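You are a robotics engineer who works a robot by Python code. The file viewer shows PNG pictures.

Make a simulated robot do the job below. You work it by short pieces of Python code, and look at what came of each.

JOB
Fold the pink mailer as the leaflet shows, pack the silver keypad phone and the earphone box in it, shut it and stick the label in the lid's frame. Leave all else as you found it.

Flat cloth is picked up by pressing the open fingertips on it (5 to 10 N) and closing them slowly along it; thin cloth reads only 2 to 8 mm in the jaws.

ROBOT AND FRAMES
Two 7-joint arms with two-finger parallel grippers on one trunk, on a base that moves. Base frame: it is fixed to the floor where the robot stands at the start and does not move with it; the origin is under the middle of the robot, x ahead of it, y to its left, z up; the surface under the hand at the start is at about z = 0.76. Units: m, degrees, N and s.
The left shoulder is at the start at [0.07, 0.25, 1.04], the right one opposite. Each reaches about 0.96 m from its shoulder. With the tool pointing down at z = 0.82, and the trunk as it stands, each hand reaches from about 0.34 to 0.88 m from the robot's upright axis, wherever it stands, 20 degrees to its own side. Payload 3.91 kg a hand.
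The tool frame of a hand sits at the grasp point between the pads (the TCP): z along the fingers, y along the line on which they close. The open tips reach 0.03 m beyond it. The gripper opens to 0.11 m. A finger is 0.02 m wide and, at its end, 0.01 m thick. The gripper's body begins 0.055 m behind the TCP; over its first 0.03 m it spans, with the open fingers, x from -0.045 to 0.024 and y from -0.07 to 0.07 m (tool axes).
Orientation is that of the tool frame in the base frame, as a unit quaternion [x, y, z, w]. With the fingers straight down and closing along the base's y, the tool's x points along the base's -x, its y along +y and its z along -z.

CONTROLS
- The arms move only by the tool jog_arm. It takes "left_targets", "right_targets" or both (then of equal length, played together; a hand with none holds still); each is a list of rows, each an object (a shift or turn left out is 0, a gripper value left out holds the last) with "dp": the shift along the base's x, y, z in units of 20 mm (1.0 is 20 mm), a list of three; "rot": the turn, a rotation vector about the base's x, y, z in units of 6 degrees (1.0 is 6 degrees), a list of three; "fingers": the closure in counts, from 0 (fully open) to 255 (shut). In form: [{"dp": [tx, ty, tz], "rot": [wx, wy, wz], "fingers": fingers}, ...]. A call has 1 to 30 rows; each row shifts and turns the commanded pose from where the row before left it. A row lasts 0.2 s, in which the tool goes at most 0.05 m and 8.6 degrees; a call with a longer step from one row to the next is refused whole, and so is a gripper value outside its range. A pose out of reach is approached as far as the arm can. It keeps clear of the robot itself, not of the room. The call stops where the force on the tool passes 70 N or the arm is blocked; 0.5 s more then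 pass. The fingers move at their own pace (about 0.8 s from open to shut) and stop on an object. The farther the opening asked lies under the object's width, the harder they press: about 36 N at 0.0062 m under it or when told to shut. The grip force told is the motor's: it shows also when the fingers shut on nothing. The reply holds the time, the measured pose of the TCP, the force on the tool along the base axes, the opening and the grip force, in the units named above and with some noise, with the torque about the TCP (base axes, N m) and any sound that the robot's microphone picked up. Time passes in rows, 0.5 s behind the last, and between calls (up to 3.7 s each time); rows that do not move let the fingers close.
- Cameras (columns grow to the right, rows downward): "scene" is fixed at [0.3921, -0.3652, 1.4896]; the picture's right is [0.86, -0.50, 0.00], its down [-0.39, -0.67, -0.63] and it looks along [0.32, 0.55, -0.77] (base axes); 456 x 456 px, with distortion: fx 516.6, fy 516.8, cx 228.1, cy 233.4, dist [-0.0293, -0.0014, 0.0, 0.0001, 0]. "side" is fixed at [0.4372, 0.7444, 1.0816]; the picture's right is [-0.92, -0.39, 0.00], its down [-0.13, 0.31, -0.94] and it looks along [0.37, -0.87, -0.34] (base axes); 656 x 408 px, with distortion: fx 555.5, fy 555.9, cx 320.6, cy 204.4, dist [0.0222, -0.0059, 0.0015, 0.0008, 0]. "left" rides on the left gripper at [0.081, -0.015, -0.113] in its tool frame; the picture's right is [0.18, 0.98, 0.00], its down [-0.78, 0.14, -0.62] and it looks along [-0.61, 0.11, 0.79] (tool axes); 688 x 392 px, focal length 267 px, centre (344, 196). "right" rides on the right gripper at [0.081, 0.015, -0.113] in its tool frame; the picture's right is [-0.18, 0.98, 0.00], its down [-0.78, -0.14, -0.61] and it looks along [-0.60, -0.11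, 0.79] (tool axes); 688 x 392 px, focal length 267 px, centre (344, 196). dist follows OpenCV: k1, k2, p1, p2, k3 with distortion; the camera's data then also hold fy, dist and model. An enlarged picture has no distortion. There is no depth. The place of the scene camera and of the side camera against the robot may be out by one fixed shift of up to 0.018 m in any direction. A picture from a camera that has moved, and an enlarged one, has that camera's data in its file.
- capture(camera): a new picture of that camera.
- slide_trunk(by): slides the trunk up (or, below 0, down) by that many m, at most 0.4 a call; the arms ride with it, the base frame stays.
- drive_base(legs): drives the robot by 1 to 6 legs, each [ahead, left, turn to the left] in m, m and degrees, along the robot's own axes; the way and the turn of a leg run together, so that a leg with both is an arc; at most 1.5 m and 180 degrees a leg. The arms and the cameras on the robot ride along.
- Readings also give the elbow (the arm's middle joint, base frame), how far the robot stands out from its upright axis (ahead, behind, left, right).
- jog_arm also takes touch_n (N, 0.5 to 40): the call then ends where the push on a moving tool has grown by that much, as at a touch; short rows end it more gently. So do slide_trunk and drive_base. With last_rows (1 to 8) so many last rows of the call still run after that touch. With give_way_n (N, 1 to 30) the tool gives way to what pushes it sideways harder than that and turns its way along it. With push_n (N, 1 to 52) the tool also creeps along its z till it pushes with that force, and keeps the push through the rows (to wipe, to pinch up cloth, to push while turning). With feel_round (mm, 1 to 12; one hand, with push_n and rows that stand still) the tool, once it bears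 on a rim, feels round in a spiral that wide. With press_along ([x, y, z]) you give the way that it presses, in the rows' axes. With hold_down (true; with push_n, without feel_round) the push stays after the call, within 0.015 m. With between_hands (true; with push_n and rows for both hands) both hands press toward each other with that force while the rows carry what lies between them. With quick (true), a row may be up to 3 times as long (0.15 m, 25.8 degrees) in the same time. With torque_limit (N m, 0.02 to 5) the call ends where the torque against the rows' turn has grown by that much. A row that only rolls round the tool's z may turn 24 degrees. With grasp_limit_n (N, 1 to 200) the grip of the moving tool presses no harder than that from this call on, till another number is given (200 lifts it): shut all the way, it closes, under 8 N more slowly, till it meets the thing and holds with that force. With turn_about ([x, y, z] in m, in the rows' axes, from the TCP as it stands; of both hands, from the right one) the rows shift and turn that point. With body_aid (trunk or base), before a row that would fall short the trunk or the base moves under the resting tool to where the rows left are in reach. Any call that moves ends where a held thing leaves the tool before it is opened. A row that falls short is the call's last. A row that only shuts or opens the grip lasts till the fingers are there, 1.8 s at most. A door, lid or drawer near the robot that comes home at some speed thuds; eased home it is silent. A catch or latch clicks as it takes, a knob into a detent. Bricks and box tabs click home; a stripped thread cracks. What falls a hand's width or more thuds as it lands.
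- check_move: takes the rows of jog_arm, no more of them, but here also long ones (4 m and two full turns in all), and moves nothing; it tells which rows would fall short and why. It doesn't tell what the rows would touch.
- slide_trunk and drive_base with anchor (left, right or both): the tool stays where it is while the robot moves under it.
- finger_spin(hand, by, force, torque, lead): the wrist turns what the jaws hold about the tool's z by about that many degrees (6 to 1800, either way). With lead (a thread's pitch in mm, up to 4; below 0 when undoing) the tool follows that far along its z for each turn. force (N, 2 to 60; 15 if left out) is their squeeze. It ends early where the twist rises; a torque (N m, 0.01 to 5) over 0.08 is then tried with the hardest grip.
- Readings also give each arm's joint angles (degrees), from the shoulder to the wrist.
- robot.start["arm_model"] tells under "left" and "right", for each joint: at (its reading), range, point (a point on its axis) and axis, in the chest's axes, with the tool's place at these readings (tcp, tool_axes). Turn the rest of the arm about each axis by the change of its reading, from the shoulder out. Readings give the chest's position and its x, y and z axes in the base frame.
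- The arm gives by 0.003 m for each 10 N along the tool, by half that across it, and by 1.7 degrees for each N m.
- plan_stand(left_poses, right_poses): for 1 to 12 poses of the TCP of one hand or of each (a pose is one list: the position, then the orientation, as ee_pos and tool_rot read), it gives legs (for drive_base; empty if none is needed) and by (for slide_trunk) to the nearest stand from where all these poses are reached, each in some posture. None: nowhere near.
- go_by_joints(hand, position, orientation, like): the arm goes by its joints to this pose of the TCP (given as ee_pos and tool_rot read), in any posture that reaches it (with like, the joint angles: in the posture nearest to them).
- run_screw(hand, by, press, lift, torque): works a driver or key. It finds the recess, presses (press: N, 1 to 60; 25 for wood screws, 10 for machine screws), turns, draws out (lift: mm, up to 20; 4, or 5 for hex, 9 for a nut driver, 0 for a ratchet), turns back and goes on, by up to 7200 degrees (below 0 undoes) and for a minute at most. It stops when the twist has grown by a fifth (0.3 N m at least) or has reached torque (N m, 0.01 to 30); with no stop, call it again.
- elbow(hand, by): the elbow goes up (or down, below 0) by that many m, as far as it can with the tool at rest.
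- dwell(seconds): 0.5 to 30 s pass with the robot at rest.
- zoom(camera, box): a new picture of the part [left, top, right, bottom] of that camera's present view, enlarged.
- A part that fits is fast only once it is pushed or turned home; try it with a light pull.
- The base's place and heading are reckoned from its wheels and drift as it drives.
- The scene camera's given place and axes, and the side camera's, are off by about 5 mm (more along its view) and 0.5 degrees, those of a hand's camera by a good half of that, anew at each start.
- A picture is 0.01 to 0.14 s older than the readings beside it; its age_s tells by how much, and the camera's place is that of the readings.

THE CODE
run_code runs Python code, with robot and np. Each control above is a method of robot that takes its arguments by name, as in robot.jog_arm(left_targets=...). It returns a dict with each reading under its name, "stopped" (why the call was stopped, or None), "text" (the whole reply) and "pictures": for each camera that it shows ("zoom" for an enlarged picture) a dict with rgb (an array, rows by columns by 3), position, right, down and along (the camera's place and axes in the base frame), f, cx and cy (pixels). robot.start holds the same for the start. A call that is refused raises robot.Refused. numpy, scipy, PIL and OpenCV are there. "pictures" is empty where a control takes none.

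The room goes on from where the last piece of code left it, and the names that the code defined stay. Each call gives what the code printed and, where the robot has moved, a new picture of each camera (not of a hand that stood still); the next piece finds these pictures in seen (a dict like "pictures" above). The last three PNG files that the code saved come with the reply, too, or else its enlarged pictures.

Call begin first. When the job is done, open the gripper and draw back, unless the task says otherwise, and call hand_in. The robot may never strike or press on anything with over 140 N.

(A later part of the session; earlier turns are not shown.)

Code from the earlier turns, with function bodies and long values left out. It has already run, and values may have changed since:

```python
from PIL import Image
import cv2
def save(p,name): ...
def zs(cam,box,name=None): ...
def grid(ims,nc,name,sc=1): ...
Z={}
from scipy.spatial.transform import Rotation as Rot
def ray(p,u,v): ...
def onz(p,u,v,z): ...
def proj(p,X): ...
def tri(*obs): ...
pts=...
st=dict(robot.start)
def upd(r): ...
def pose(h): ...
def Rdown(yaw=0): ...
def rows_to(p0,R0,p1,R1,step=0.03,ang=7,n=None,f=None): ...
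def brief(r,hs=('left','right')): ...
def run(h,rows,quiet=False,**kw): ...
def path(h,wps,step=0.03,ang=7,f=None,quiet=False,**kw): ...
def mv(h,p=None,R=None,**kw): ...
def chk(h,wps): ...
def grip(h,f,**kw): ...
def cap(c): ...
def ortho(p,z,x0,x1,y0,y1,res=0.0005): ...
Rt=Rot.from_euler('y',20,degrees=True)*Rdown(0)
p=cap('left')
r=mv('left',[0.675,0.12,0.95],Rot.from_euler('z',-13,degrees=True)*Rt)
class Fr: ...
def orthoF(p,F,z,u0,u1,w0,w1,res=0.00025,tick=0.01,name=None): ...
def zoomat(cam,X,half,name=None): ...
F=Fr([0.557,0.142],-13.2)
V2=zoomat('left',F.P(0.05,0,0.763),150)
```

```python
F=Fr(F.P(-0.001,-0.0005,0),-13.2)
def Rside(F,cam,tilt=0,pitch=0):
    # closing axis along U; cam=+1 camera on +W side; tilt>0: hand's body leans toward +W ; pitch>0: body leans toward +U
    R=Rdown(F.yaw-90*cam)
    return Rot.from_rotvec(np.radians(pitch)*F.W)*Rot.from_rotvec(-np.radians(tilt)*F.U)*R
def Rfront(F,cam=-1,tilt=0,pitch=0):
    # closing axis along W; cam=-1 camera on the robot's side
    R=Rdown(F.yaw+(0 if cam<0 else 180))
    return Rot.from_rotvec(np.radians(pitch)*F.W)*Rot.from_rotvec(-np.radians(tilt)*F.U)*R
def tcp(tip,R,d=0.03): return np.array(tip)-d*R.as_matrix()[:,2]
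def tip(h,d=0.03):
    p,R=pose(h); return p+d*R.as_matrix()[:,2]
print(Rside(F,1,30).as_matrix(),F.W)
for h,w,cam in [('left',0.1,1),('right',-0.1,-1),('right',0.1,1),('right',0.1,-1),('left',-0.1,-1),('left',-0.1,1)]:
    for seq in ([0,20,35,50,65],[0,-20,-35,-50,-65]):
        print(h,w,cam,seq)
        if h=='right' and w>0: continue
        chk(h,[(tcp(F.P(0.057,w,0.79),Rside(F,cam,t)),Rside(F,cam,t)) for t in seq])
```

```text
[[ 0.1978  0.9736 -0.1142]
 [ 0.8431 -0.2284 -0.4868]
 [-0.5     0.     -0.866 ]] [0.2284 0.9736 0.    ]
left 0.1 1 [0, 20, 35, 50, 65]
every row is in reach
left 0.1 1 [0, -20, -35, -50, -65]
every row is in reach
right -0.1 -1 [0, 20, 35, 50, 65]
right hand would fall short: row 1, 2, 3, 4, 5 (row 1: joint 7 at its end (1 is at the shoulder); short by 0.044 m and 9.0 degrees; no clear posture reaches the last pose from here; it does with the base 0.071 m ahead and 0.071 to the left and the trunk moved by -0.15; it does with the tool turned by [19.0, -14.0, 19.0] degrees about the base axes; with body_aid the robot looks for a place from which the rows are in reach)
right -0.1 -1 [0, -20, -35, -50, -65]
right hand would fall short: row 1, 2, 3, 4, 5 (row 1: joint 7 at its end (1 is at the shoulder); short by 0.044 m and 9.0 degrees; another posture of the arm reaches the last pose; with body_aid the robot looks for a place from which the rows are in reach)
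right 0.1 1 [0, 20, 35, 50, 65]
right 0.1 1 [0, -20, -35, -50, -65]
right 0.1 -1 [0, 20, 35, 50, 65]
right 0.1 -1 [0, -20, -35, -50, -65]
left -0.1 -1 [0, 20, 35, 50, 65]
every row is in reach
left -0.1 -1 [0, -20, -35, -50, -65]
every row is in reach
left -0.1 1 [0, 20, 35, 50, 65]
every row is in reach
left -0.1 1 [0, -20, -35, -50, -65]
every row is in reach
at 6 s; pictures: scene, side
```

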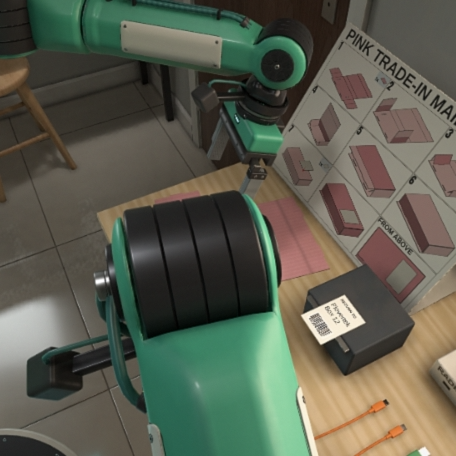

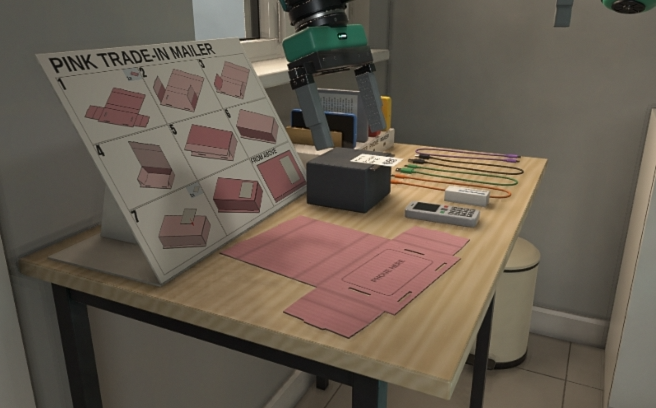

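```python
AM=robot.start['arm_model']
def fk(h,q,pts=False):
    m=AM[h]; R=np.eye(3); t=np.zeros(3); P=[]
    for i in range(7):
        a=np.array(m['axis'][i]); a=a/np.linalg.norm(a); p=np.array(m['point'][i])
        P.append(R@p+t)
        Ri=Rot.from_rotvec(a*np.radians(q[i]-m['at'][i])).as_matrix()
        t=R@(p-Ri@p)+t; R=R@Ri
    C=np.array(st['chest axes']).T; c=np.array(st['chest position'])
    X=C@(R@np.array(m['tcp'])+t)+c; M=C@R@np.array(m['tool_axes']).T
    if pts: return X,Rot.from_matrix(M),[C@x+c for x in P]
    return X,Rot.from_matrix(M)
from scipy.optimize import least_squares
def ik(h,p,R,q0,wreg=0.0002):
    rg=np.array(AM[h]['range']); q0=np.clip(q0,rg[:,0]+1,rg[:,1]-1)
    def res(q):
        X,M=fk(h,q); return np.r_[(X-p)*10,(M*R.inv()).as_rotvec(),wreg*(q-q0)]
    s=least_squares(res,q0,bounds=(rg[:,0],rg[:,1])); return s.x, np.linalg.norm(s.fun[:6])
for h in('left','right'): print(fk(h,st[h+'_joint angles'])[0],pose(h)[0])
R0=Rside(F,1,0)
mv('left',tcp(F.P(0.0577,0.108,0.83),R0),R0)
mv('left',tcp(F.P(0.0577,0.108,0.785),R0),R0)
print(tip('left'))
zoomat('left',F.P(0.057,0.108,0.763),200,'a.png'); zoomat('side',F.P(0.057,0.108,0.763),70,'b.png');
```

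```text
[0.6701 0.1203 0.9553] [0.6728 0.121  0.9529]
[ 0.4493 -0.2141  1.0788] [ 0.4513 -0.2155  1.0782]
left p [0.637  0.2362 0.8591] z [-0.008 -0.006 -1.   ] y [ 0.975 -0.223 -0.006] F [0.4, -0.3, 0.7] T [0.0, 0.0, 0.05] w 0.11 g 0.1
  >> None ["left joints allow a turn about the tool's z of: [110.0, -230.0]"]
left p [0.6365 0.2323 0.8155] z [-0.004  0.002 -1.   ] y [ 0.973 -0.232 -0.004] F [0.5, -0.4, -0.7] T [0.0, -0.02, 0.02] w 0.11 g 0.1
  >> None ["left joints allow a turn about the tool's z of: [110.0, -230.0]"]
[0.6364 0.2324 0.7855]
at 10 s; pictures: scene, left, side, a.png, b.png
```

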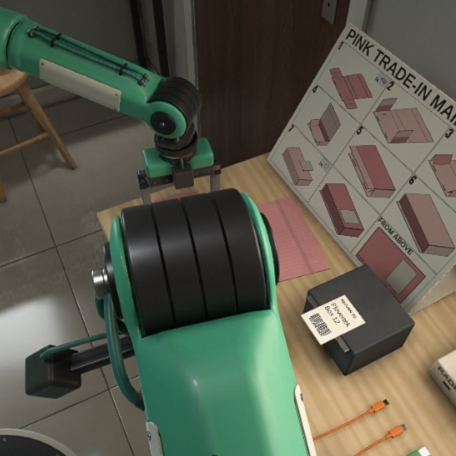

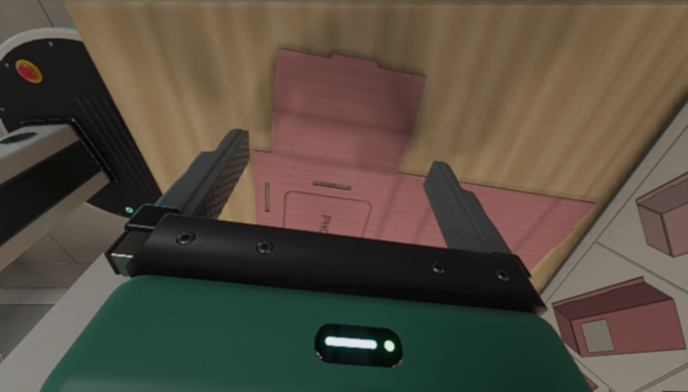

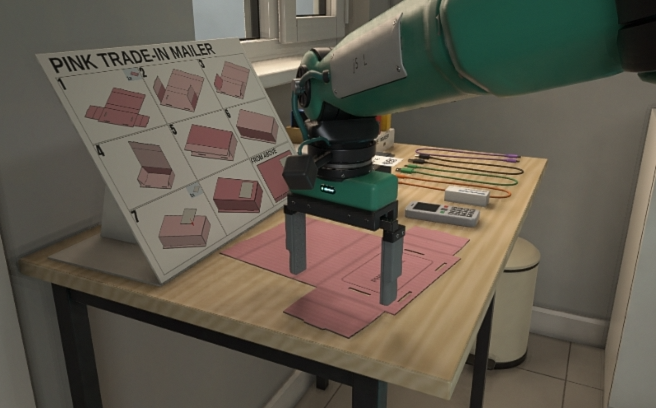

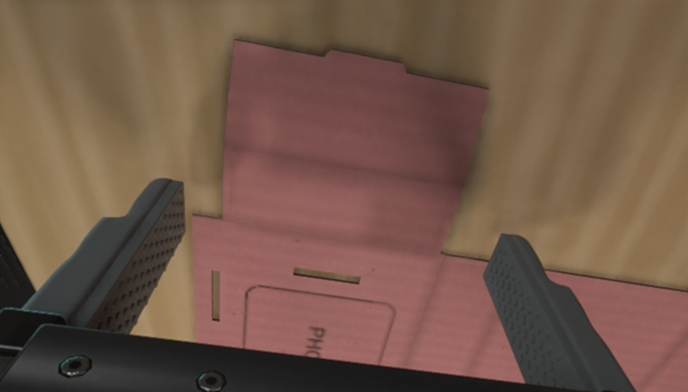

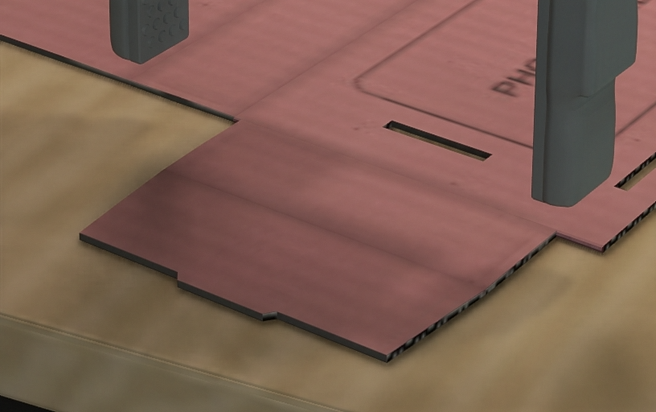

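```python
def brief(r,hs=('left','right')):
    for h in hs:
        p,R=pose(h); M=R.as_matrix()
        print(h,'tipF',(F.inv(tip(h))*1000).round(1),'zF',np.array([M[:,2]@F.U,M[:,2]@F.W,M[2,2]]).round(3),'yF',np.array([M[:,1]@F.U,M[:,1]@F.W,M[2,1]]).round(3),'F',st[h+'_contact_force'],'T',st[h+'_torque'],'w',st[h+'_width'],'g',st[h+'_gripper_force'])
    extra=[l for l in r['text'].split('\n') if not any(l.startswith(s) for s in('t:','left_','right_','trunk travel','robot x','stands out','chest ','left joints allow','right joints allow'))]
    if r.get('stopped') or extra: print('  >>',r.get('stopped'),extra)
print(F.P(0.0577,0.108,0.785))
mv('left',tcp(F.P(0.0577,0.108,0.770),R0),R0,step=0.01)
r=mv('left',tcp(F.P(0.0577,0.108,0.755),R0),R0,step=0.001,touch_n=3)
r=upd(robot.dwell(seconds=0.6)); brief(r)
zoomat('left',F.P(0.057,0.108,0.763),200,'a.png'); zoomat('side',F.P(0.057,0.108,0.763),70,'b.png');
```

```text
[0.6367 0.2337 0.785 ]
left tipF [ 58.3 107.7 768.7] zF [ 0.002 -0.004 -1.   ] yF [ 1.    -0.005  0.002] F [0.5, 0.6, 1.5] T [-0.02, -0.02, -0.01] w 0.11 g 0.0
left tipF [ 57.8 109.6 759.5] zF [ 0.002  0.003 -1.   ] yF [1.    0.002 0.002] F [-0.1, -0.3, -0.6] T [0.02, 0.01, 0.02] w 0.11 g 0.1
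  >> stopped in row 12 (left hand): the force on the tool changed by as much as was asked; the commanded pose now lies on the row's line, as far along as the tool got ["stopped in row 12 (left hand): the force on the tool changed by as much as was asked; the commanded pose now lies on the row's line, as far along as the tool got"]
left tipF [ 57.9 109.6 759.5] zF [ 0.005  0.003 -1.   ] yF [1.    0.002 0.005] F [-0.6, 0.0, -1.1] T [-0.03, 0.05, 0.0] w 0.11 g 0.1
right tipF [ -20.5 -370.7 1048. ] zF [ 0.  0. -1.] yF [-0.228  0.974  0.   ] F [-0.9, -0.6, 0.4] T [-0.01, 0.0, 0.01] w 0.1099 g 0.0
at 15 s; pictures: scene, left, side, a.png, b.png
```

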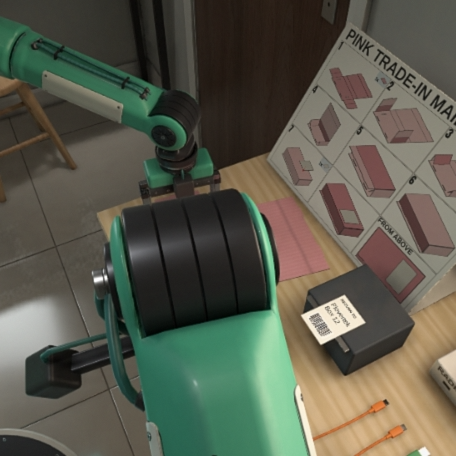

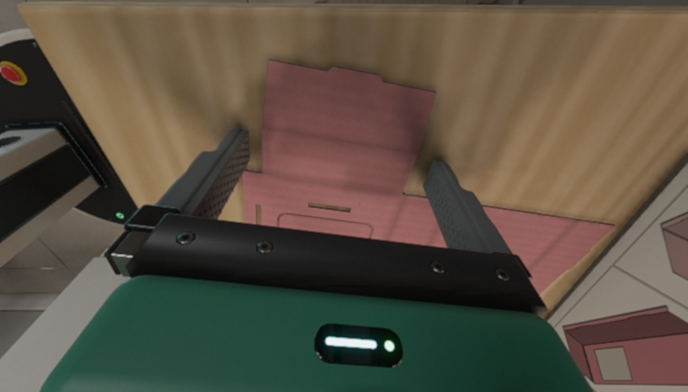

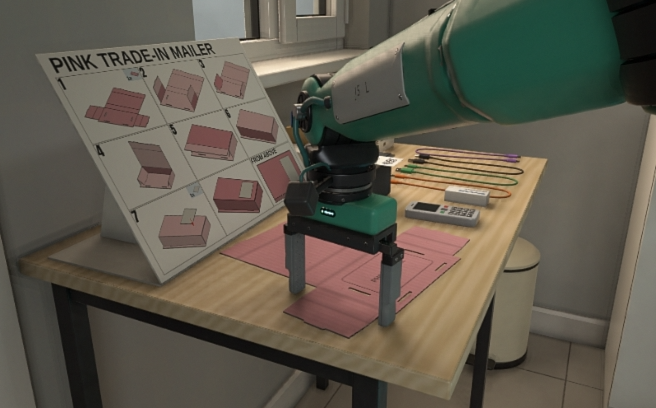

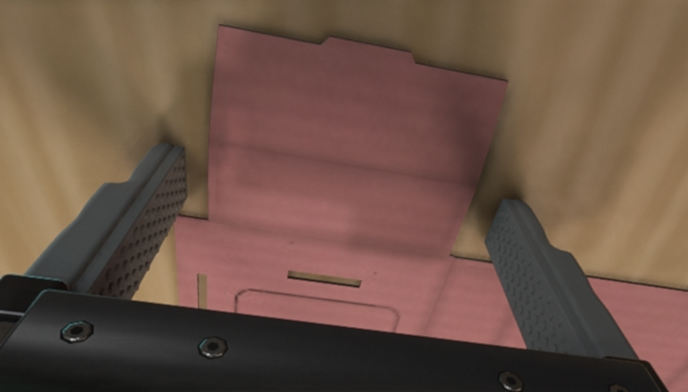

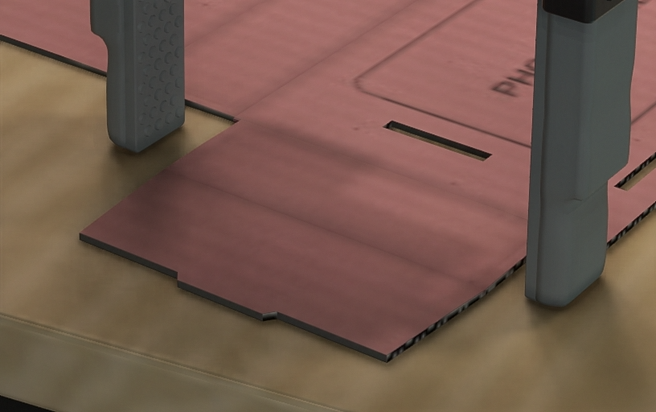

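```python
def rel(h,d,n=1,hold=0,**kw):
    rows=[{'dp':(np.array(d)/n/0.02).tolist()} for i in range(n)]+[{} for i in range(hold)]
    return run(h,rows,**kw)
for i in range(3): rel('left',[0,0,-0.0005],hold=3)
V3=zoomat('left',F.P(0.057,0.108,0.763),160)
orthoF(V3,F,0.7615,-0.02,0.13,0.05,0.17,res=0.0002,name='a.png');
```

```text
left tipF [ 57.8 109.8 759.3] zF [ 0.001  0.004 -1.   ] yF [1.    0.004 0.001] F [0.1, -1.7, 2.0] T [-0.03, 0.11, 0.05] w 0.1099 g 0.0
left tipF [ 57.8 109.7 759.3] zF [ 0.001  0.002 -1.   ] yF [1.    0.004 0.001] F [1.0, -1.0, 2.8] T [-0.01, 0.07, 0.06] w 0.1099 g 0.2
left tipF [ 57.8 109.7 759.3] zF [ 0.001  0.002 -1.   ] yF [1.    0.004 0.001] F [0.2, -1.0, 2.4] T [-0.06, 0.12, 0.1] w 0.1099 g 0.1
at 17 s; pictures: scene, side, a.png
```

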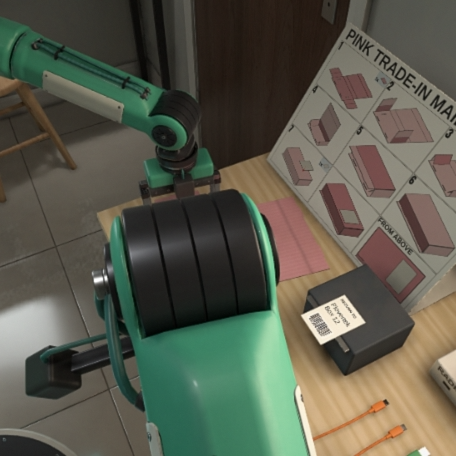

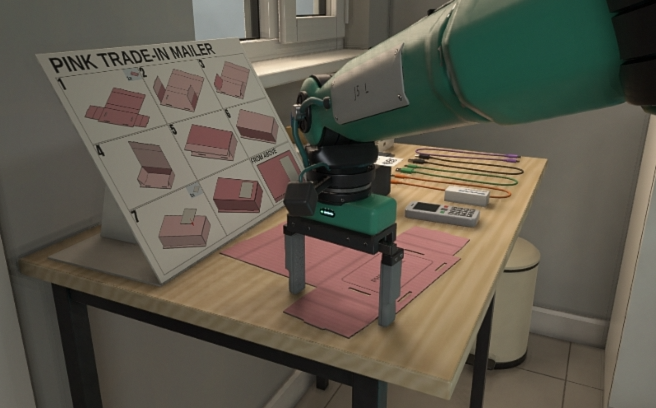

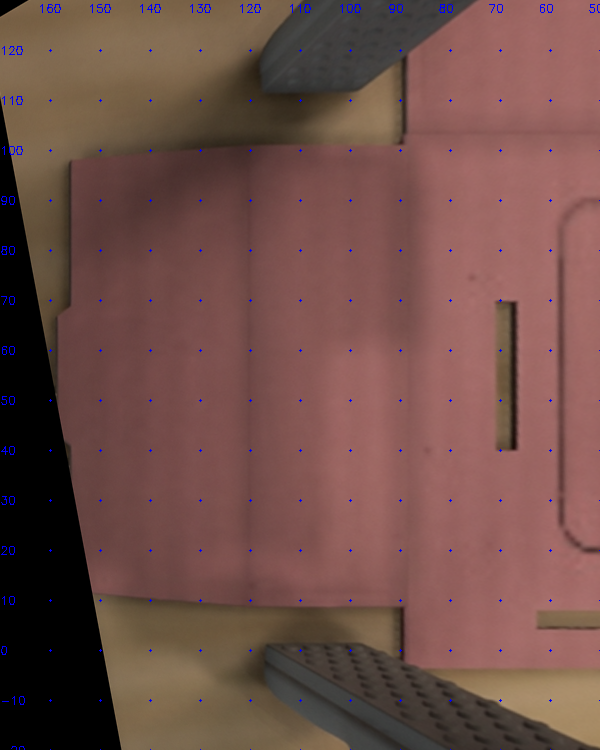

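```python
ZT=0.7593
rel('left',-0.0012*F.U+np.array([0,0,0.0008]),hold=2)
grip('left',255,grasp_limit_n=15)
r=run('left',[{},{},{}])
def arc_rows(h,c,axis,deg,n,p=None,R=None):
    if p is None: p,R=pose(h)
    rows=[]
    dR=Rot.from_rotvec(np.radians(deg/n)*np.array(axis))
    for i in range(n):
        p1=c+dR.apply(p-c); rows.append({'dp':((p1-p)/0.02).tolist(),'rot':(np.array(axis)*deg/n/6).tolist()}); p=p1
    return rows
zoomat('left',F.P(0.057,0.108,0.763),200,'a.png')
if 0.08<st['left_width']<0.1:
    run('left',arc_rows('left',F.P(0.057,0.090,ZT+0.001),F.U,20,8)+[{},{}])
zoomat('side',F.P(0.057,0.09,0.77),90,'b.png');
```

```text
left tipF [ 57.3 109.9 759.4] zF [ 0.001  0.002 -1.   ] yF [1.    0.004 0.001] F [2.2, -1.7, 2.7] T [-0.03, 0.1, 0.1] w 0.1096 g 0.1
left tipF [ 57.9 108.1 759.1] zF [-0.002  0.004 -1.   ] yF [ 1.     0.007 -0.002] F [-1.1, 0.9, 5.3] T [-0.11, -0.19, -0.02] w 0.0917 g 13.3
left tipF [ 58.3 108.  759.1] zF [-0.002  0.004 -1.   ] yF [ 1.     0.007 -0.002] F [-1.9, 1.2, 2.7] T [0.0, -0.06, 0.0] w 0.0917 g 13.8
left tipF [ 56.7 107.2 766.8] zF [ 0.002  0.349 -0.937] yF [1.    0.004 0.004] F [-0.8, -0.4, 2.0] T [-0.05, 0.08, 0.01] w 0.0917 g 13.2
at 22 s; pictures: scene, left, side, a.png, b.png
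```

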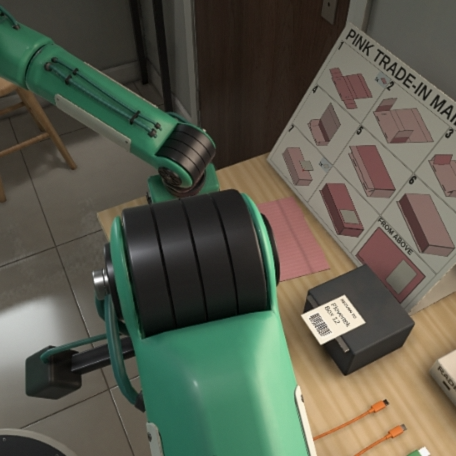

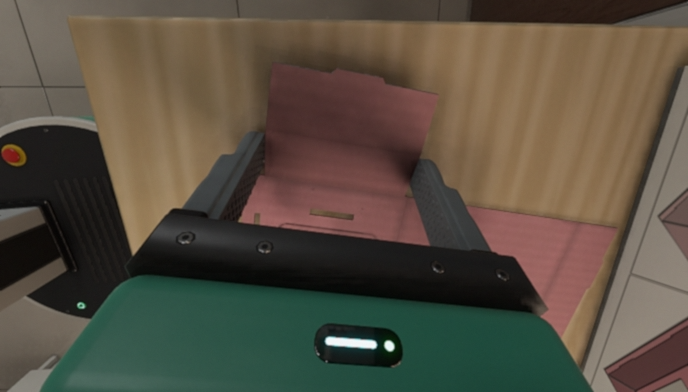

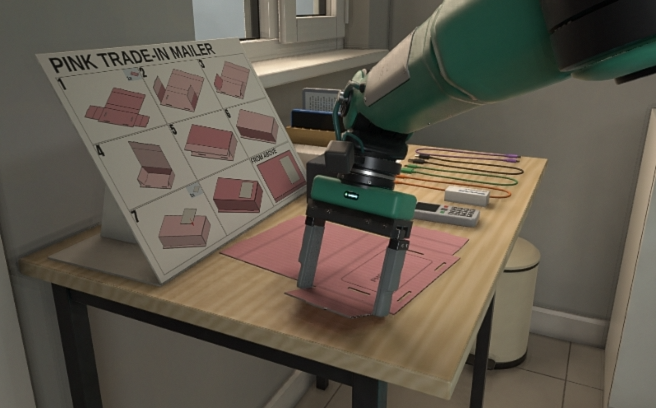

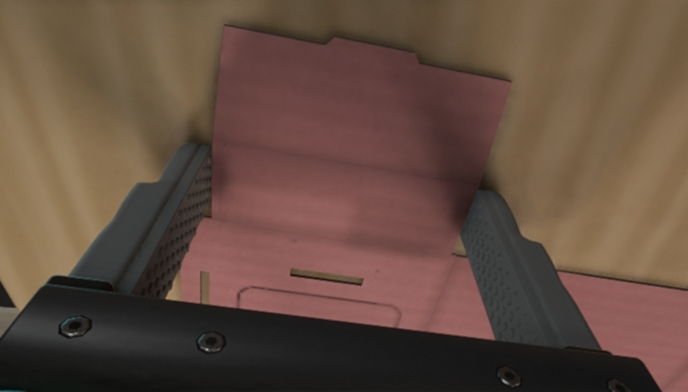

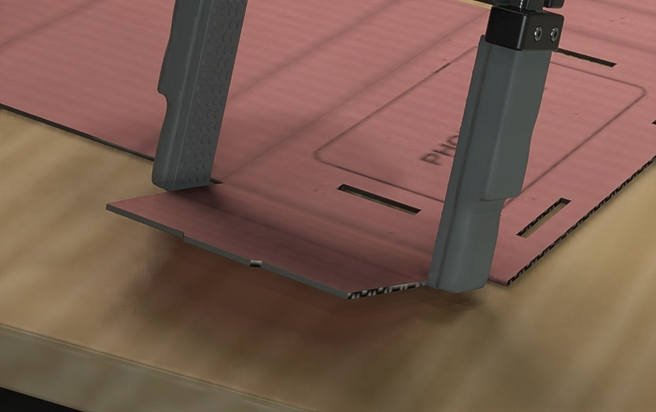

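```python
run('left',arc_rows('left',F.P(0.057,0.089,ZT+0.001),F.U,32,10)+[{},{}])
print(st['left_joint angles'],st['left_elbow'])
zoomat('side',F.P(0.057,0.09,0.78),90,'b.png');
```

```text
left tipF [ 57.3 101.3 775.5] zF [ 0.006  0.792 -0.611] yF [ 1.    -0.002  0.007] F [0.1, 0.4, 2.6] T [-0.01, 0.04, -0.04] w 0.0917 g 13.1
[73.3, 16.4, -111.5, 76.4, 48.8, -104.8, -33.1] [0.4416, 0.3432, 1.0961]
at 25 s; pictures: scene, left, side, b.png
```

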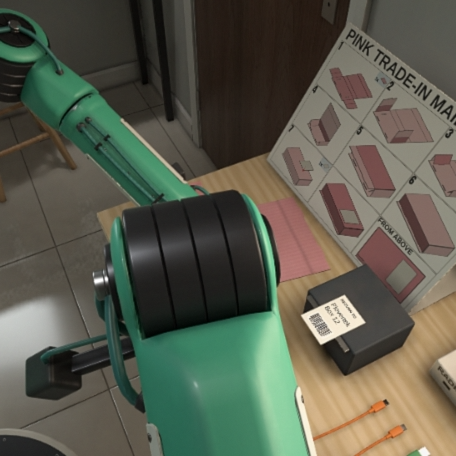

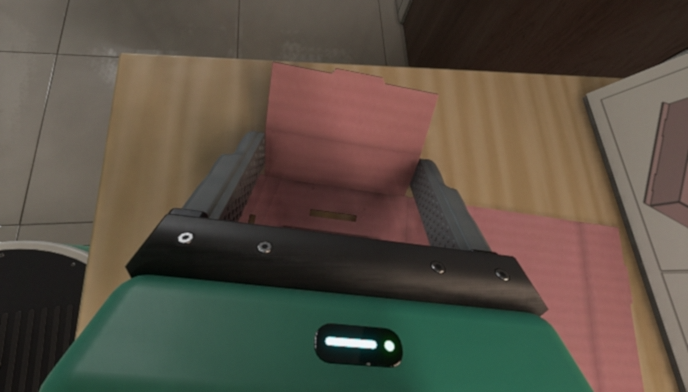

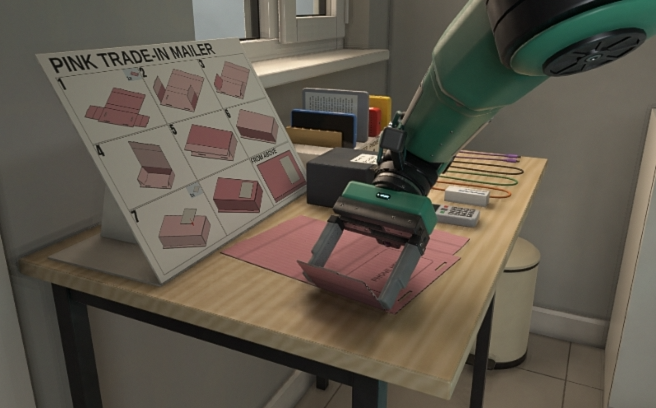

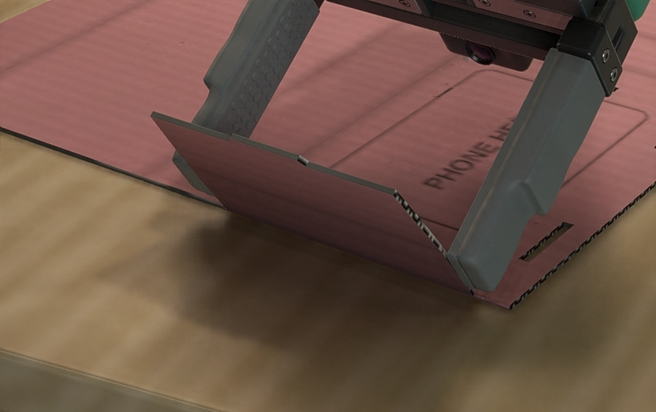

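```python
grip('left',0); run('left',[{},{},{}])
Zs=zoomat('side',F.P(0.057,0.09,0.78),90,'b.png');
# model points for calibrating fixed cameras
M={'baseFL':(0,0.0877),'baseFR':(0,-0.0877),'Lflap_front':(0.015,0.1541),'Lflap_back':(0.1005,0.1541),'Rflap_back':(0.1005,-0.1541),'baseBL':(0.1045,0.0877),'baseBR':(0.1045,-0.0877)}
for k,(a,b,c) in pts.items():
    print(k,np.array(M[k])*1000,(F.inv(onz(Z['l'],*a,.7613))*1000).round(1),(F.inv(onz(Z['s'],*b,.7613))*1000).round(1),(F.inv(onz(Z['sc'],*c,.7613))*1000).round(1))
for k,b,c in [('lidL',(23,148),(349,72)),('lidR',(213,61),(431,237))]:
    print(k,(F.inv(onz(Z['s'],*b,.7613))*1000).round(1),(F.inv(onz(Z['sc'],*c,.7613))*1000).round(1))
```

```text
left tipF [ 58.9 100.5 775.2] zF [ 0.006  0.793 -0.61 ] yF [ 1.    -0.003  0.005] F [-0.9, 0.2, -0.6] T [-0.02, -0.02, 0.01] w 0.1097 g 0.1
left tipF [ 55.3 101.2 773.3] zF [ 0.006  0.793 -0.61 ] yF [ 1.    -0.003  0.005] F [-0.7, -0.4, -0.1] T [-0.01, -0.02, -0.02] w 0.1097 g 0.1
baseFL [ 0.  87.7] [  1.8  89.2 761.3] [ -3.2  82.2 761.3] [  4.6  93.3 761.3]
baseFR [  0.  -87.7] [  1.5 -87.3 761.3] [ -3.6 -96.3 761.3] [  2.  -86.6 761.3]
Lflap_front [ 15.  154.1] [ 16.5 156.8 761.3] [ 12.  148.9 761.3] [ 19.2 159.3 761.3]
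Lflap_back [100.5 154.1] [102.9 157.6 761.3] [ 98.6 150.3 761.3] [107.2 158.2 761.3]
Rflap_back [ 100.5 -154.1] [ 102.6 -154.9  761.3] [  98.2 -160.8  761.3] [ 103.6 -155.4  761.3]
baseBL [104.5  87.7] [108.   91.1 761.3] [102.5  83.6 761.3] [111.   92.5 761.3]
baseBR [104.5 -87.7] [106.2 -88.1 761.3] [101.5 -95.5 761.3] [109.2 -87.4 761.3]
lidL [268.   83.  761.3] [277.3  90.3 761.3]
lidR [266.3 -93.8 761.3] [273.7 -87.9 761.3]
at 27 s; pictures: scene, left, side, b.png
```

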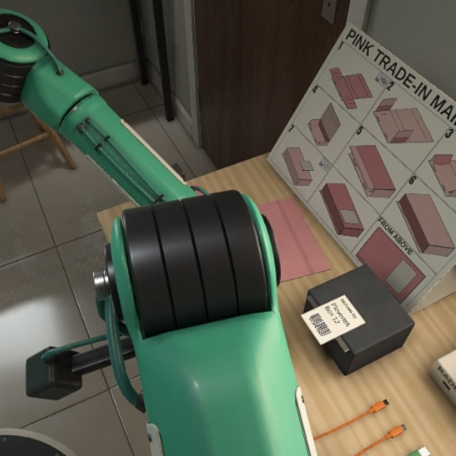

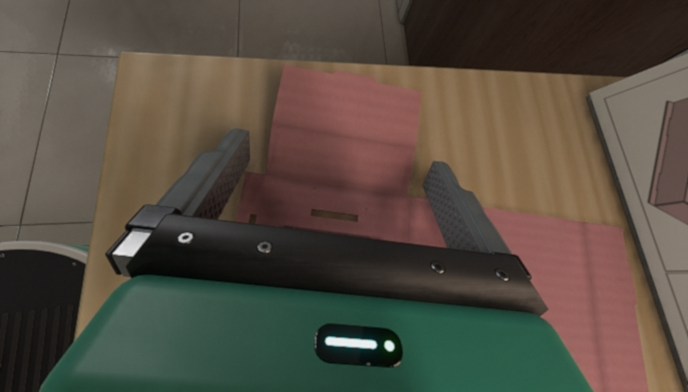

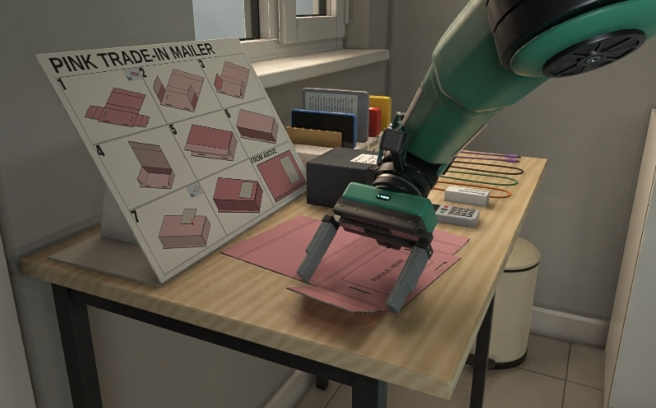

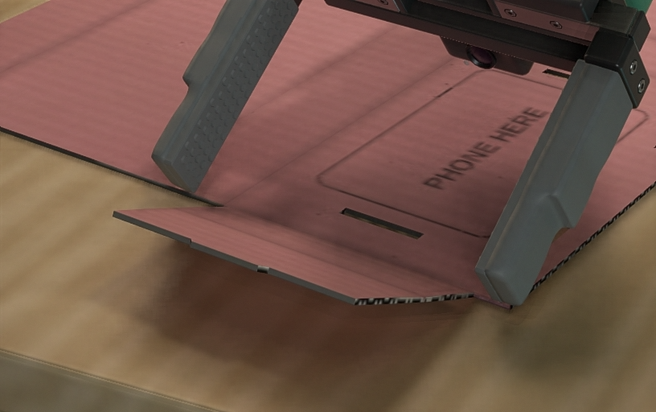

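```python
ZC=ZT+0.002
M={'baseFL':(0,0.088),'baseFR':(0,-0.088),'Lflap_front':(0.0148,0.1545),'Lflap_back':(0.1008,0.1545),'Rflap_back':(0.1008,-0.1545),'baseBL':(0.104,0.088),'baseBR':(0.104,-0.088)}
CAL={}
def applycal(p,x):
    q=dict(p); R=Rot.from_rotvec(x[3:6])
    q['position']=np.array(p['position'])+x[:3]
    for k in('right','down','along'): q[k]=R.apply(np.array(p[k]))
    return q
for cam,key,i in(('side','s',1),('scene','sc',2)):
    X=np.array([F.P(*M[k],ZC) for k in pts]); uv=np.array([pts[k][i] for k in pts])
    def res(x): return np.r_[(proj(applycal(Z[key],x),X)-uv).ravel()/1.5,x[:3]/0.01,x[3:]/0.009]
    s=least_squares(res,np.zeros(6)); CAL[cam]=s.x; print(cam,s.x,np.abs(s.fun[:-6]).max()*1.5)
def cc(p,cam): return applycal(p,CAL[cam]) if cam in CAL else p
a=orthoF(cc(Z['sc'],'scene'),F,ZC,0.08,0.29,-0.11,0.11,res=0.0003)
b=orthoF(cc(Z['s'],'side'),F,ZC,0.08,0.29,-0.11,0.11,res=0.0003)
grid([a,b],2,'a.png')
```

```text
side [ 0.0059 -0.0023 -0.0075 -0.0035 -0.0039 -0.0009] 1.5544672819953576
scene [ 0.003   0.0057 -0.0099 -0.002   0.0001  0.0088] 1.211069685697936
at 27 s; pictures: a.png
```

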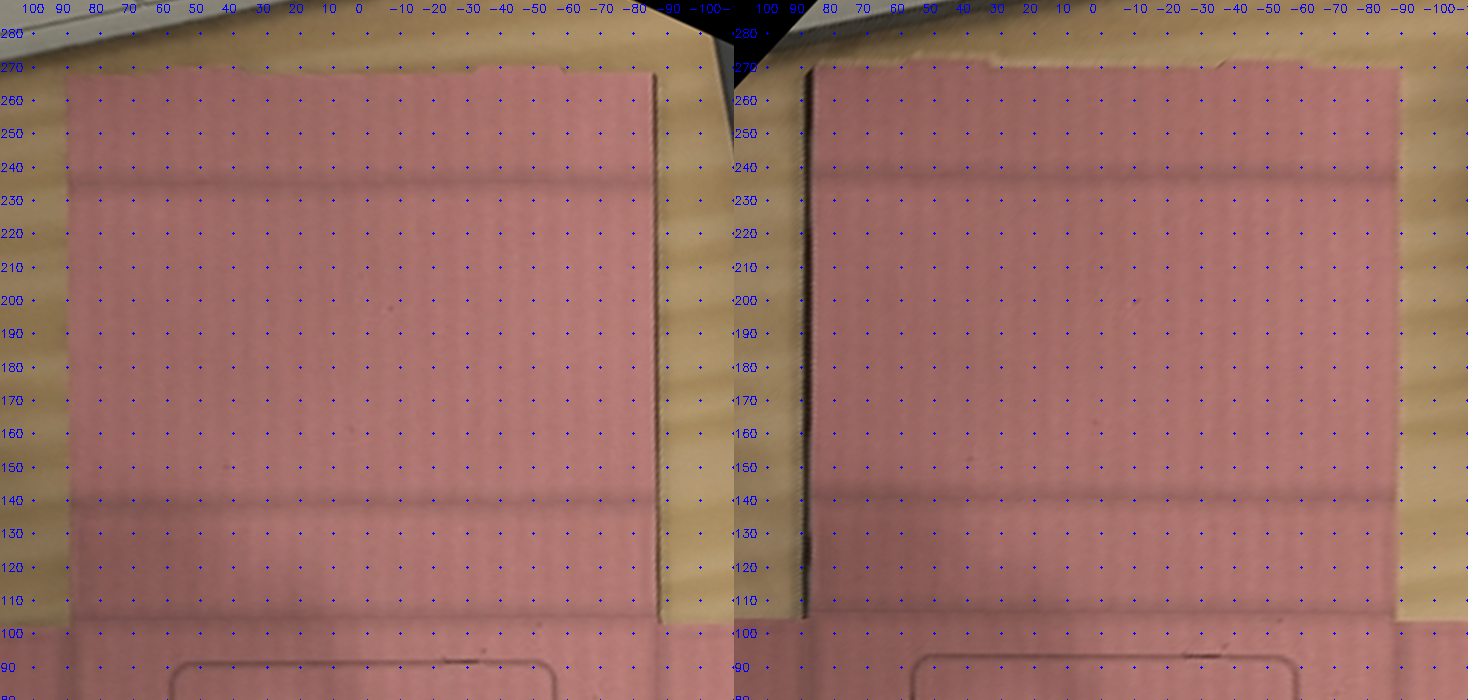

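```python
W0=0.088;H1=0.032;L2=0.0345;TB=0.0027;UB=0.106;HB=0.0345;LL=0.096;LF=0.0325
ang={'L1':24,'L2':0,'R1':0,'R2':0,'B1':0,'B2':0,'B3':0}
def side_pt(F,sg,a1,a2,s,u,off=0):
    # s: arc distance from the base crease; off: toward inner face (0 = inner/top face)
    a1=np.radians(a1);a2=a1+np.radians(a2)
    if s<=H1: w=s*np.cos(a1)-off*np.sin(a1); z=s*np.sin(a1)+off*np.cos(a1)
    else:
        t=s-H1; w=H1*np.cos(a1)+t*np.cos(a2)-off*np.sin(a2); z=H1*np.sin(a1)+t*np.sin(a2)+off*np.cos(a2)
    return F.P(u,sg*(W0+w),ZC+z)
def back_pt(F,b1,b2,b3,s,w,off=0):
    A=np.radians(np.cumsum([b1,b2,b3])); Ls=[HB,LL,1]; u=UB; z=ZC
    for a,L in zip(A,Ls):
        t=min(s,L); u+=t*np.cos(a); z+=t*np.sin(a); s-=t
        if s<=1e-9: break
    return F.P(u-off*np.sin(a),w,z+off*np.cos(a))
def model(F,ang):
    Ls=[[F.P(u,w,ZC) for u,w in[(0,W0),(UB,W0),(UB,-W0),(0,-W0),(0,W0)]]]
    for sg,k in((1,'L'),(-1,'R')):
        f=lambda s,u: side_pt(F,sg,ang[k+'1'],ang[k+'2'],s,u); E=H1+L2
        Ls.append([f(0,.012),f(H1,.012),f(E,.0148),f(E,.044),f(E+TB,.046),f(E+TB,.069),f(E,.071),f(E,.1008),f(H1,.1035),f(0,.1035)]); Ls.append([f(H1,.012),f(H1,.1035)])
        Ls.append([F.P(u,sg*w,ZC) for u,w in[(.043,.066),(.072,.066),(.072,.0702),(.043,.0702),(.043,.066)]])
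        Ls.append([F.P(u,sg*w,ZC) for u,w in[(.008,.033),(.0115,.033),(.0115,.062),(.008,.062),(.008,.033)]])
    g=lambda s,w: back_pt(F,ang['B1'],ang['B2'],ang['B3'],s,w); E=HB+LL+LF
    Ls.append([g(0,W0),g(HB,W0),g(HB+LL,W0),g(E,W0),g(E,.061),g(E+TB,.059),g(E+TB,.036),g(E,.034),g(E,-.034),g(E+TB,-.036),g(E+TB,-.059),g(E,-.061),g(E,-W0),g(HB+LL,-W0),g(HB,-W0),g(0,-W0)])
    Ls.append([g(HB,W0),g(HB,-W0)]);Ls.append([g(HB+LL,W0),g(HB+LL,-W0)])
    return Ls
def overlay(p,cam,name=None,Fm=None,a=None,sc=2):
    q=cc(p,cam); im=cv2.resize(np.asarray(p['rgb']),None,fx=sc,fy=sc,interpolation=cv2.INTER_CUBIC)
    for L in model(Fm or F,a or ang):
        uv=(proj(q,np.array(L))+0.5)*sc-0.5
        if np.abs(uv).max()<1e5: cv2.polylines(im,[np.round(uv*8).astype(np.int32)],False,(0,255,255),1,cv2.LINE_AA,3)
    if name: Image.fromarray(im).save(name)
    return im
def fit(obs,free,base=True):
    # obs: (picture,cam,func(F,ang)->point,u,v)
    def mk(x):
        a=dict(ang); a.update({k:v for k,v in zip(free,x[3:])}); return Fr(F.P(x[0],x[1],0),F.yaw+x[2]),a
    def res(x):
        Fm,a=mk(x); r=[]
        for p,cam,fn,u,v in obs: r+=list(proj(cc(p,cam),fn(Fm,a))[0]-[u,v])
        w=1 if base else 1e4
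        return np.r_[r,w*x[0]*20,w*x[1]*20,w*x[2]*0.05]
    s=least_squares(res,np.r_[0,0,0,[ang[k] for k in free]],x_scale=np.r_[.001,.001,1,np.ones(len(free))])
    print('fit du,dw,dyaw',s.x[:3]*[1000,1000,1],dict(zip(free,s.x[3:].round(1))),'res',np.abs(s.fun[:-3]).max().round(1))
    return mk(s.x)
bp=lambda u,w:(lambda F,a:F.P(u,w,ZC))
sp=lambda k,s,u,off=0:(lambda F,a:side_pt(F,1 if k=='L' else -1,a[k+'1'],a[k+'2'],s,u,off))
kp=lambda s,w,off=0:(lambda F,a:back_pt(F,a['B1'],a['B2'],a['B3'],s,w,off))
E=H1+L2
Fm,a=fit([(Zs,'side',sp('L',E,.1008),113,210),(Zs,'side',sp('L',E,.0148),355,298),(Zs,'side',bp(.072,.0702),341,213),(Zs,'side',bp(.043,.066),423,233),(Zs,'side',bp(.104,.088),221,204)],['L1'])
overlay(Zs,'side','a.png',Fm,a);
```

```text
fit du,dw,dyaw [ 2.3912 -2.6168  0.2611] {'L1': np.float64(22.9)} res 4.9
at 27 s; pictures: a.png
```

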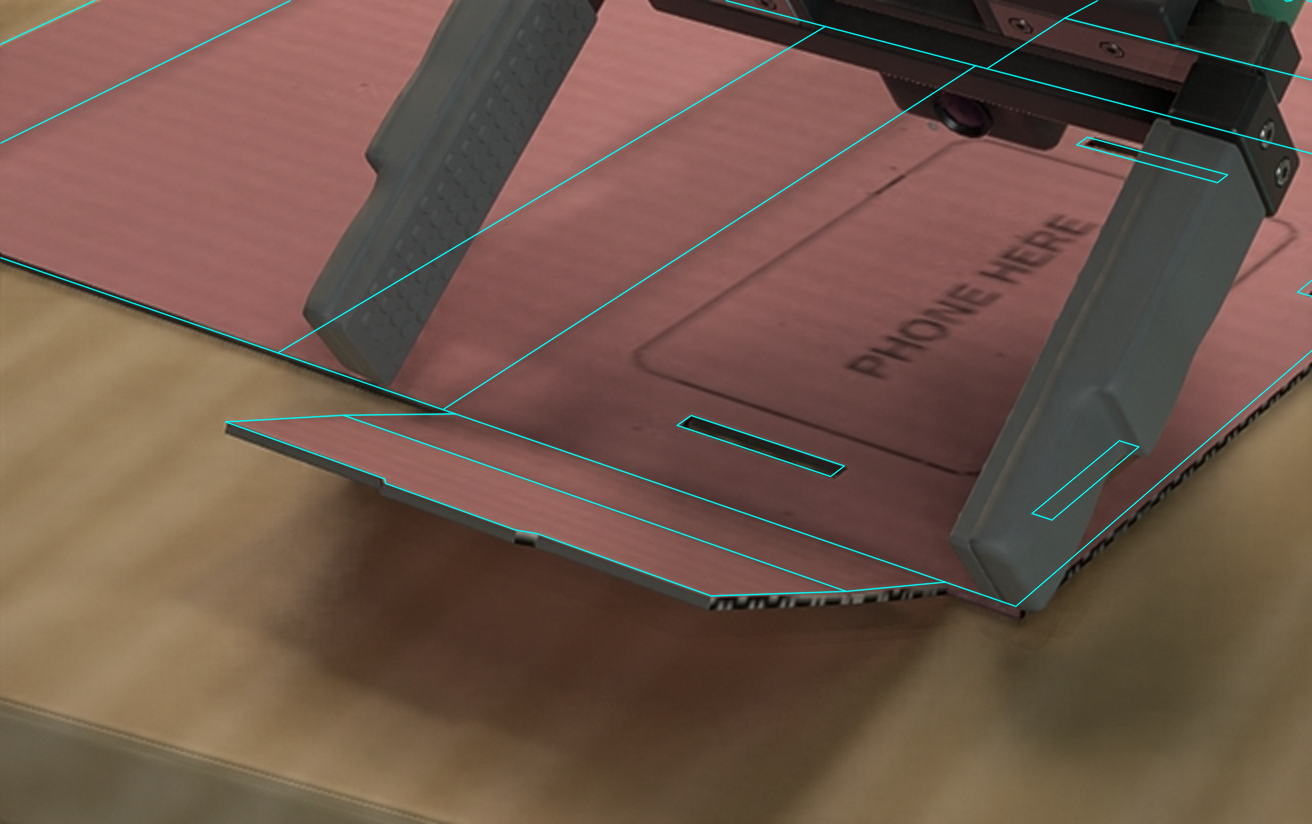

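```python
F=Fr(F.P(0.0015,-0.002,0),F.yaw+0.1); ang['L1']=23
UC=0.0577
def settle(h,p,R,tol=0.0008,it=3,quiet=False,**kw):
    for i in range(it):
        p0,R0=pose(h)
        if np.linalg.norm(p0-p)<tol and (R*R0.inv()).magnitude()<0.008: break
        run(h,rows_to(p0,R0,p,R,0.01,3)+[{}],quiet=True,**kw)
    if not quiet: brief({'text':'','stopped':None},(h,))
def goto(h,T,R,via=(),step=0.025,ang_=7,**kw):
    path(h,[(tcp(t,r),r) for t,r in via]+[(tcp(T,R),R)],step=step,ang=ang_,quiet=True)
    settle(h,tcp(T,R),R,**kw)
R=Rside(F,1,35); P=side_pt(F,1,23,0,0.023,UC,-0.001); T=P+0.002*R.as_matrix()[:,2]
print(F.inv(T))
goto('left',T+[0,0,0.012],R,via=[(T+[0,0,0.025],Rside(F,1,-30))])
goto('left',T+[0,0,0.0005],R)
zoomat('left',P,200,'a.png'); zoomat('side',P,90,'b.png');
```

```text
[0.0577 0.1084 0.7677]
left tipF [ 57.5 108.4 779.4] zF [ 0.001 -0.573 -0.82 ] yF [1.    0.    0.001] F [0.5, -0.2, -0.4] T [0.03, -0.03, -0.02] w 0.1097 g 0.1
  >> None ['']
left tipF [ 56.7 109.1 768.1] zF [-0.002 -0.579 -0.815] yF [ 1.     0.    -0.003] F [0.7, 0.8, 0.2] T [-0.01, -0.02, 0.0] w 0.1097 g 0.1
  >> None ['']
at 35 s; pictures: scene, left, side, a.png, b.png
```

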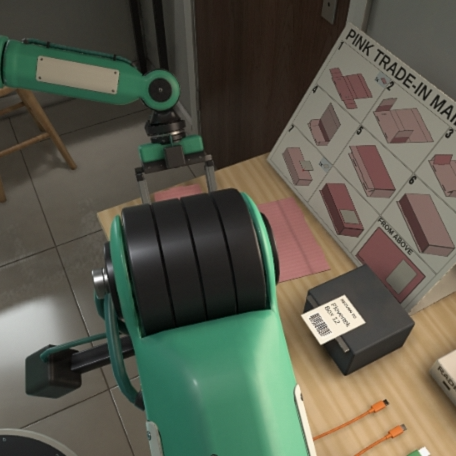

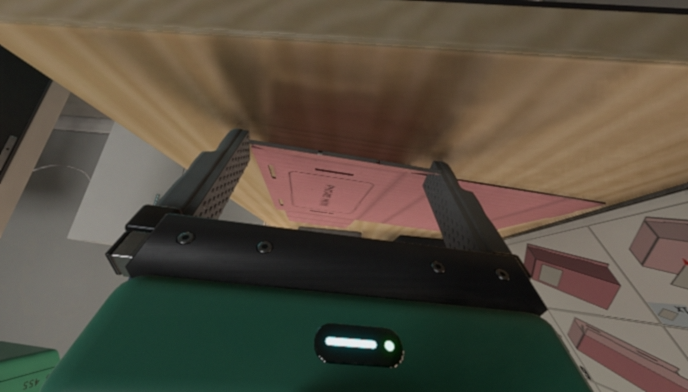

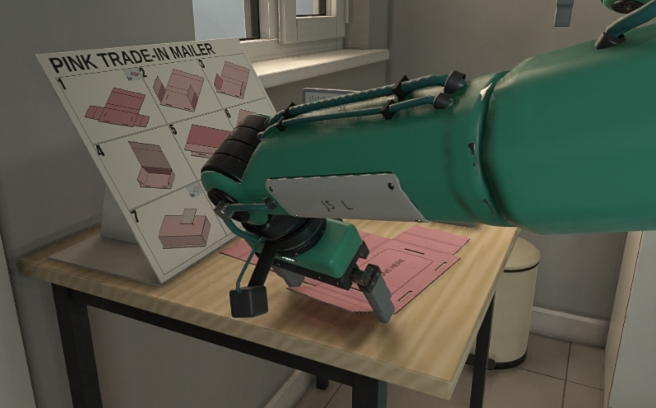

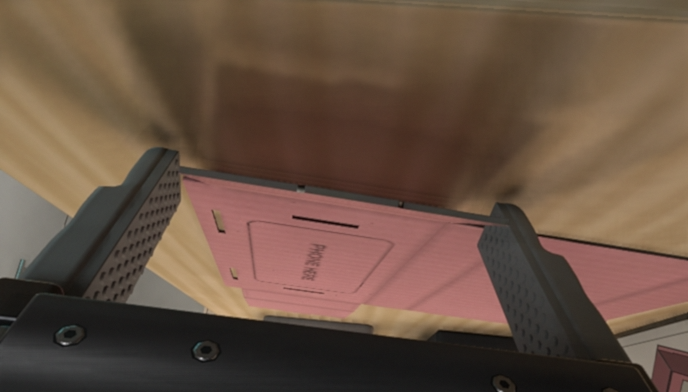

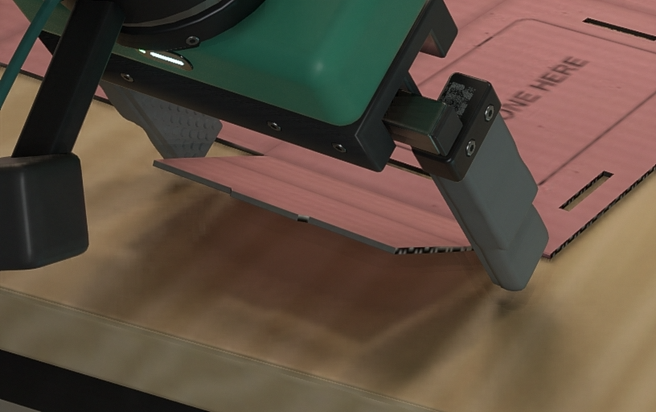

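```python
def brief(r,hs=('left','right')):
    for h in hs:
        p,R=pose(h); M=R.as_matrix(); z=M[:,2]
        print(h,'tipF',(F.inv(tip(h))*1000).round(1),'tilt %.1f pitch %.1f'%(np.degrees(np.arctan2(-z@F.W,-z[2])),np.degrees(np.arcsin(-z@F.U))),'yF',np.array([M[:,1]@F.U,M[:,1]@F.W,M[2,1]]).round(3),'F',st[h+'_contact_force'],'T',st[h+'_torque'],'w',st[h+'_width'],'g',st[h+'_gripper_force'])
    extra=[l for l in r['text'].split('\n') if l and not any(l.startswith(s) for s in('t:','left_','right_','trunk travel','robot x','stands out','chest ','left joints allow','right joints allow'))]
    if r.get('stopped') or extra: print('  >>',extra if extra else r.get('stopped'))
grip('left',255,grasp_limit_n=15); run('left',[{},{}])
assert 0.08<st['left_width']<0.1
run('left',arc_rows('left',F.P(UC,W0,ZC),F.U,70,22)+[{},{}])
a=zoomat('side',F.P(UC,0.09,0.78),90)
grip('left',0); run('left',[{},{}])
b=zoomat('side',F.P(UC,0.09,0.78),90)
grid([a['rgb'],b['rgb']],2,'a.png')
```

```text
left tipF [ 57.4 108.  770. ] tilt 35.1 pitch 0.3 yF [ 1.    -0.002 -0.006] F [-0.3, 0.7, 0.5] T [-0.02, 0.06, -0.01] w 0.0921 g 13.9
left tipF [ 57.4 108.  770.1] tilt 35.1 pitch 0.3 yF [ 1.     0.001 -0.007] F [-1.1, -0.5, 0.8] T [-0.01, 0.09, -0.04] w 0.0921 g 14.3
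left tipF [ 57.7  86.2 782. ] tilt -34.7 pitch 0.3 yF [ 1.     0.003 -0.005] F [0.5, -0.5, 1.9] T [-0.03, -0.11, 0.0] w 0.0921 g 13.7
left tipF [ 55.4  85.8 781. ] tilt -34.7 pitch 0.2 yF [ 1.    -0.    -0.005] F [-0.3, -0.2, -0.3] T [-0.01, -0.01, 0.0] w 0.1099 g 0.0
left tipF [ 55.5  85.8 781.1] tilt -34.7 pitch 0.2 yF [ 1.    -0.    -0.005] F [-0.3, 0.0, -0.1] T [0.03, 0.01, 0.0] w 0.1099 g 0.0
at 43 s; pictures: scene, left, side, a.png
```

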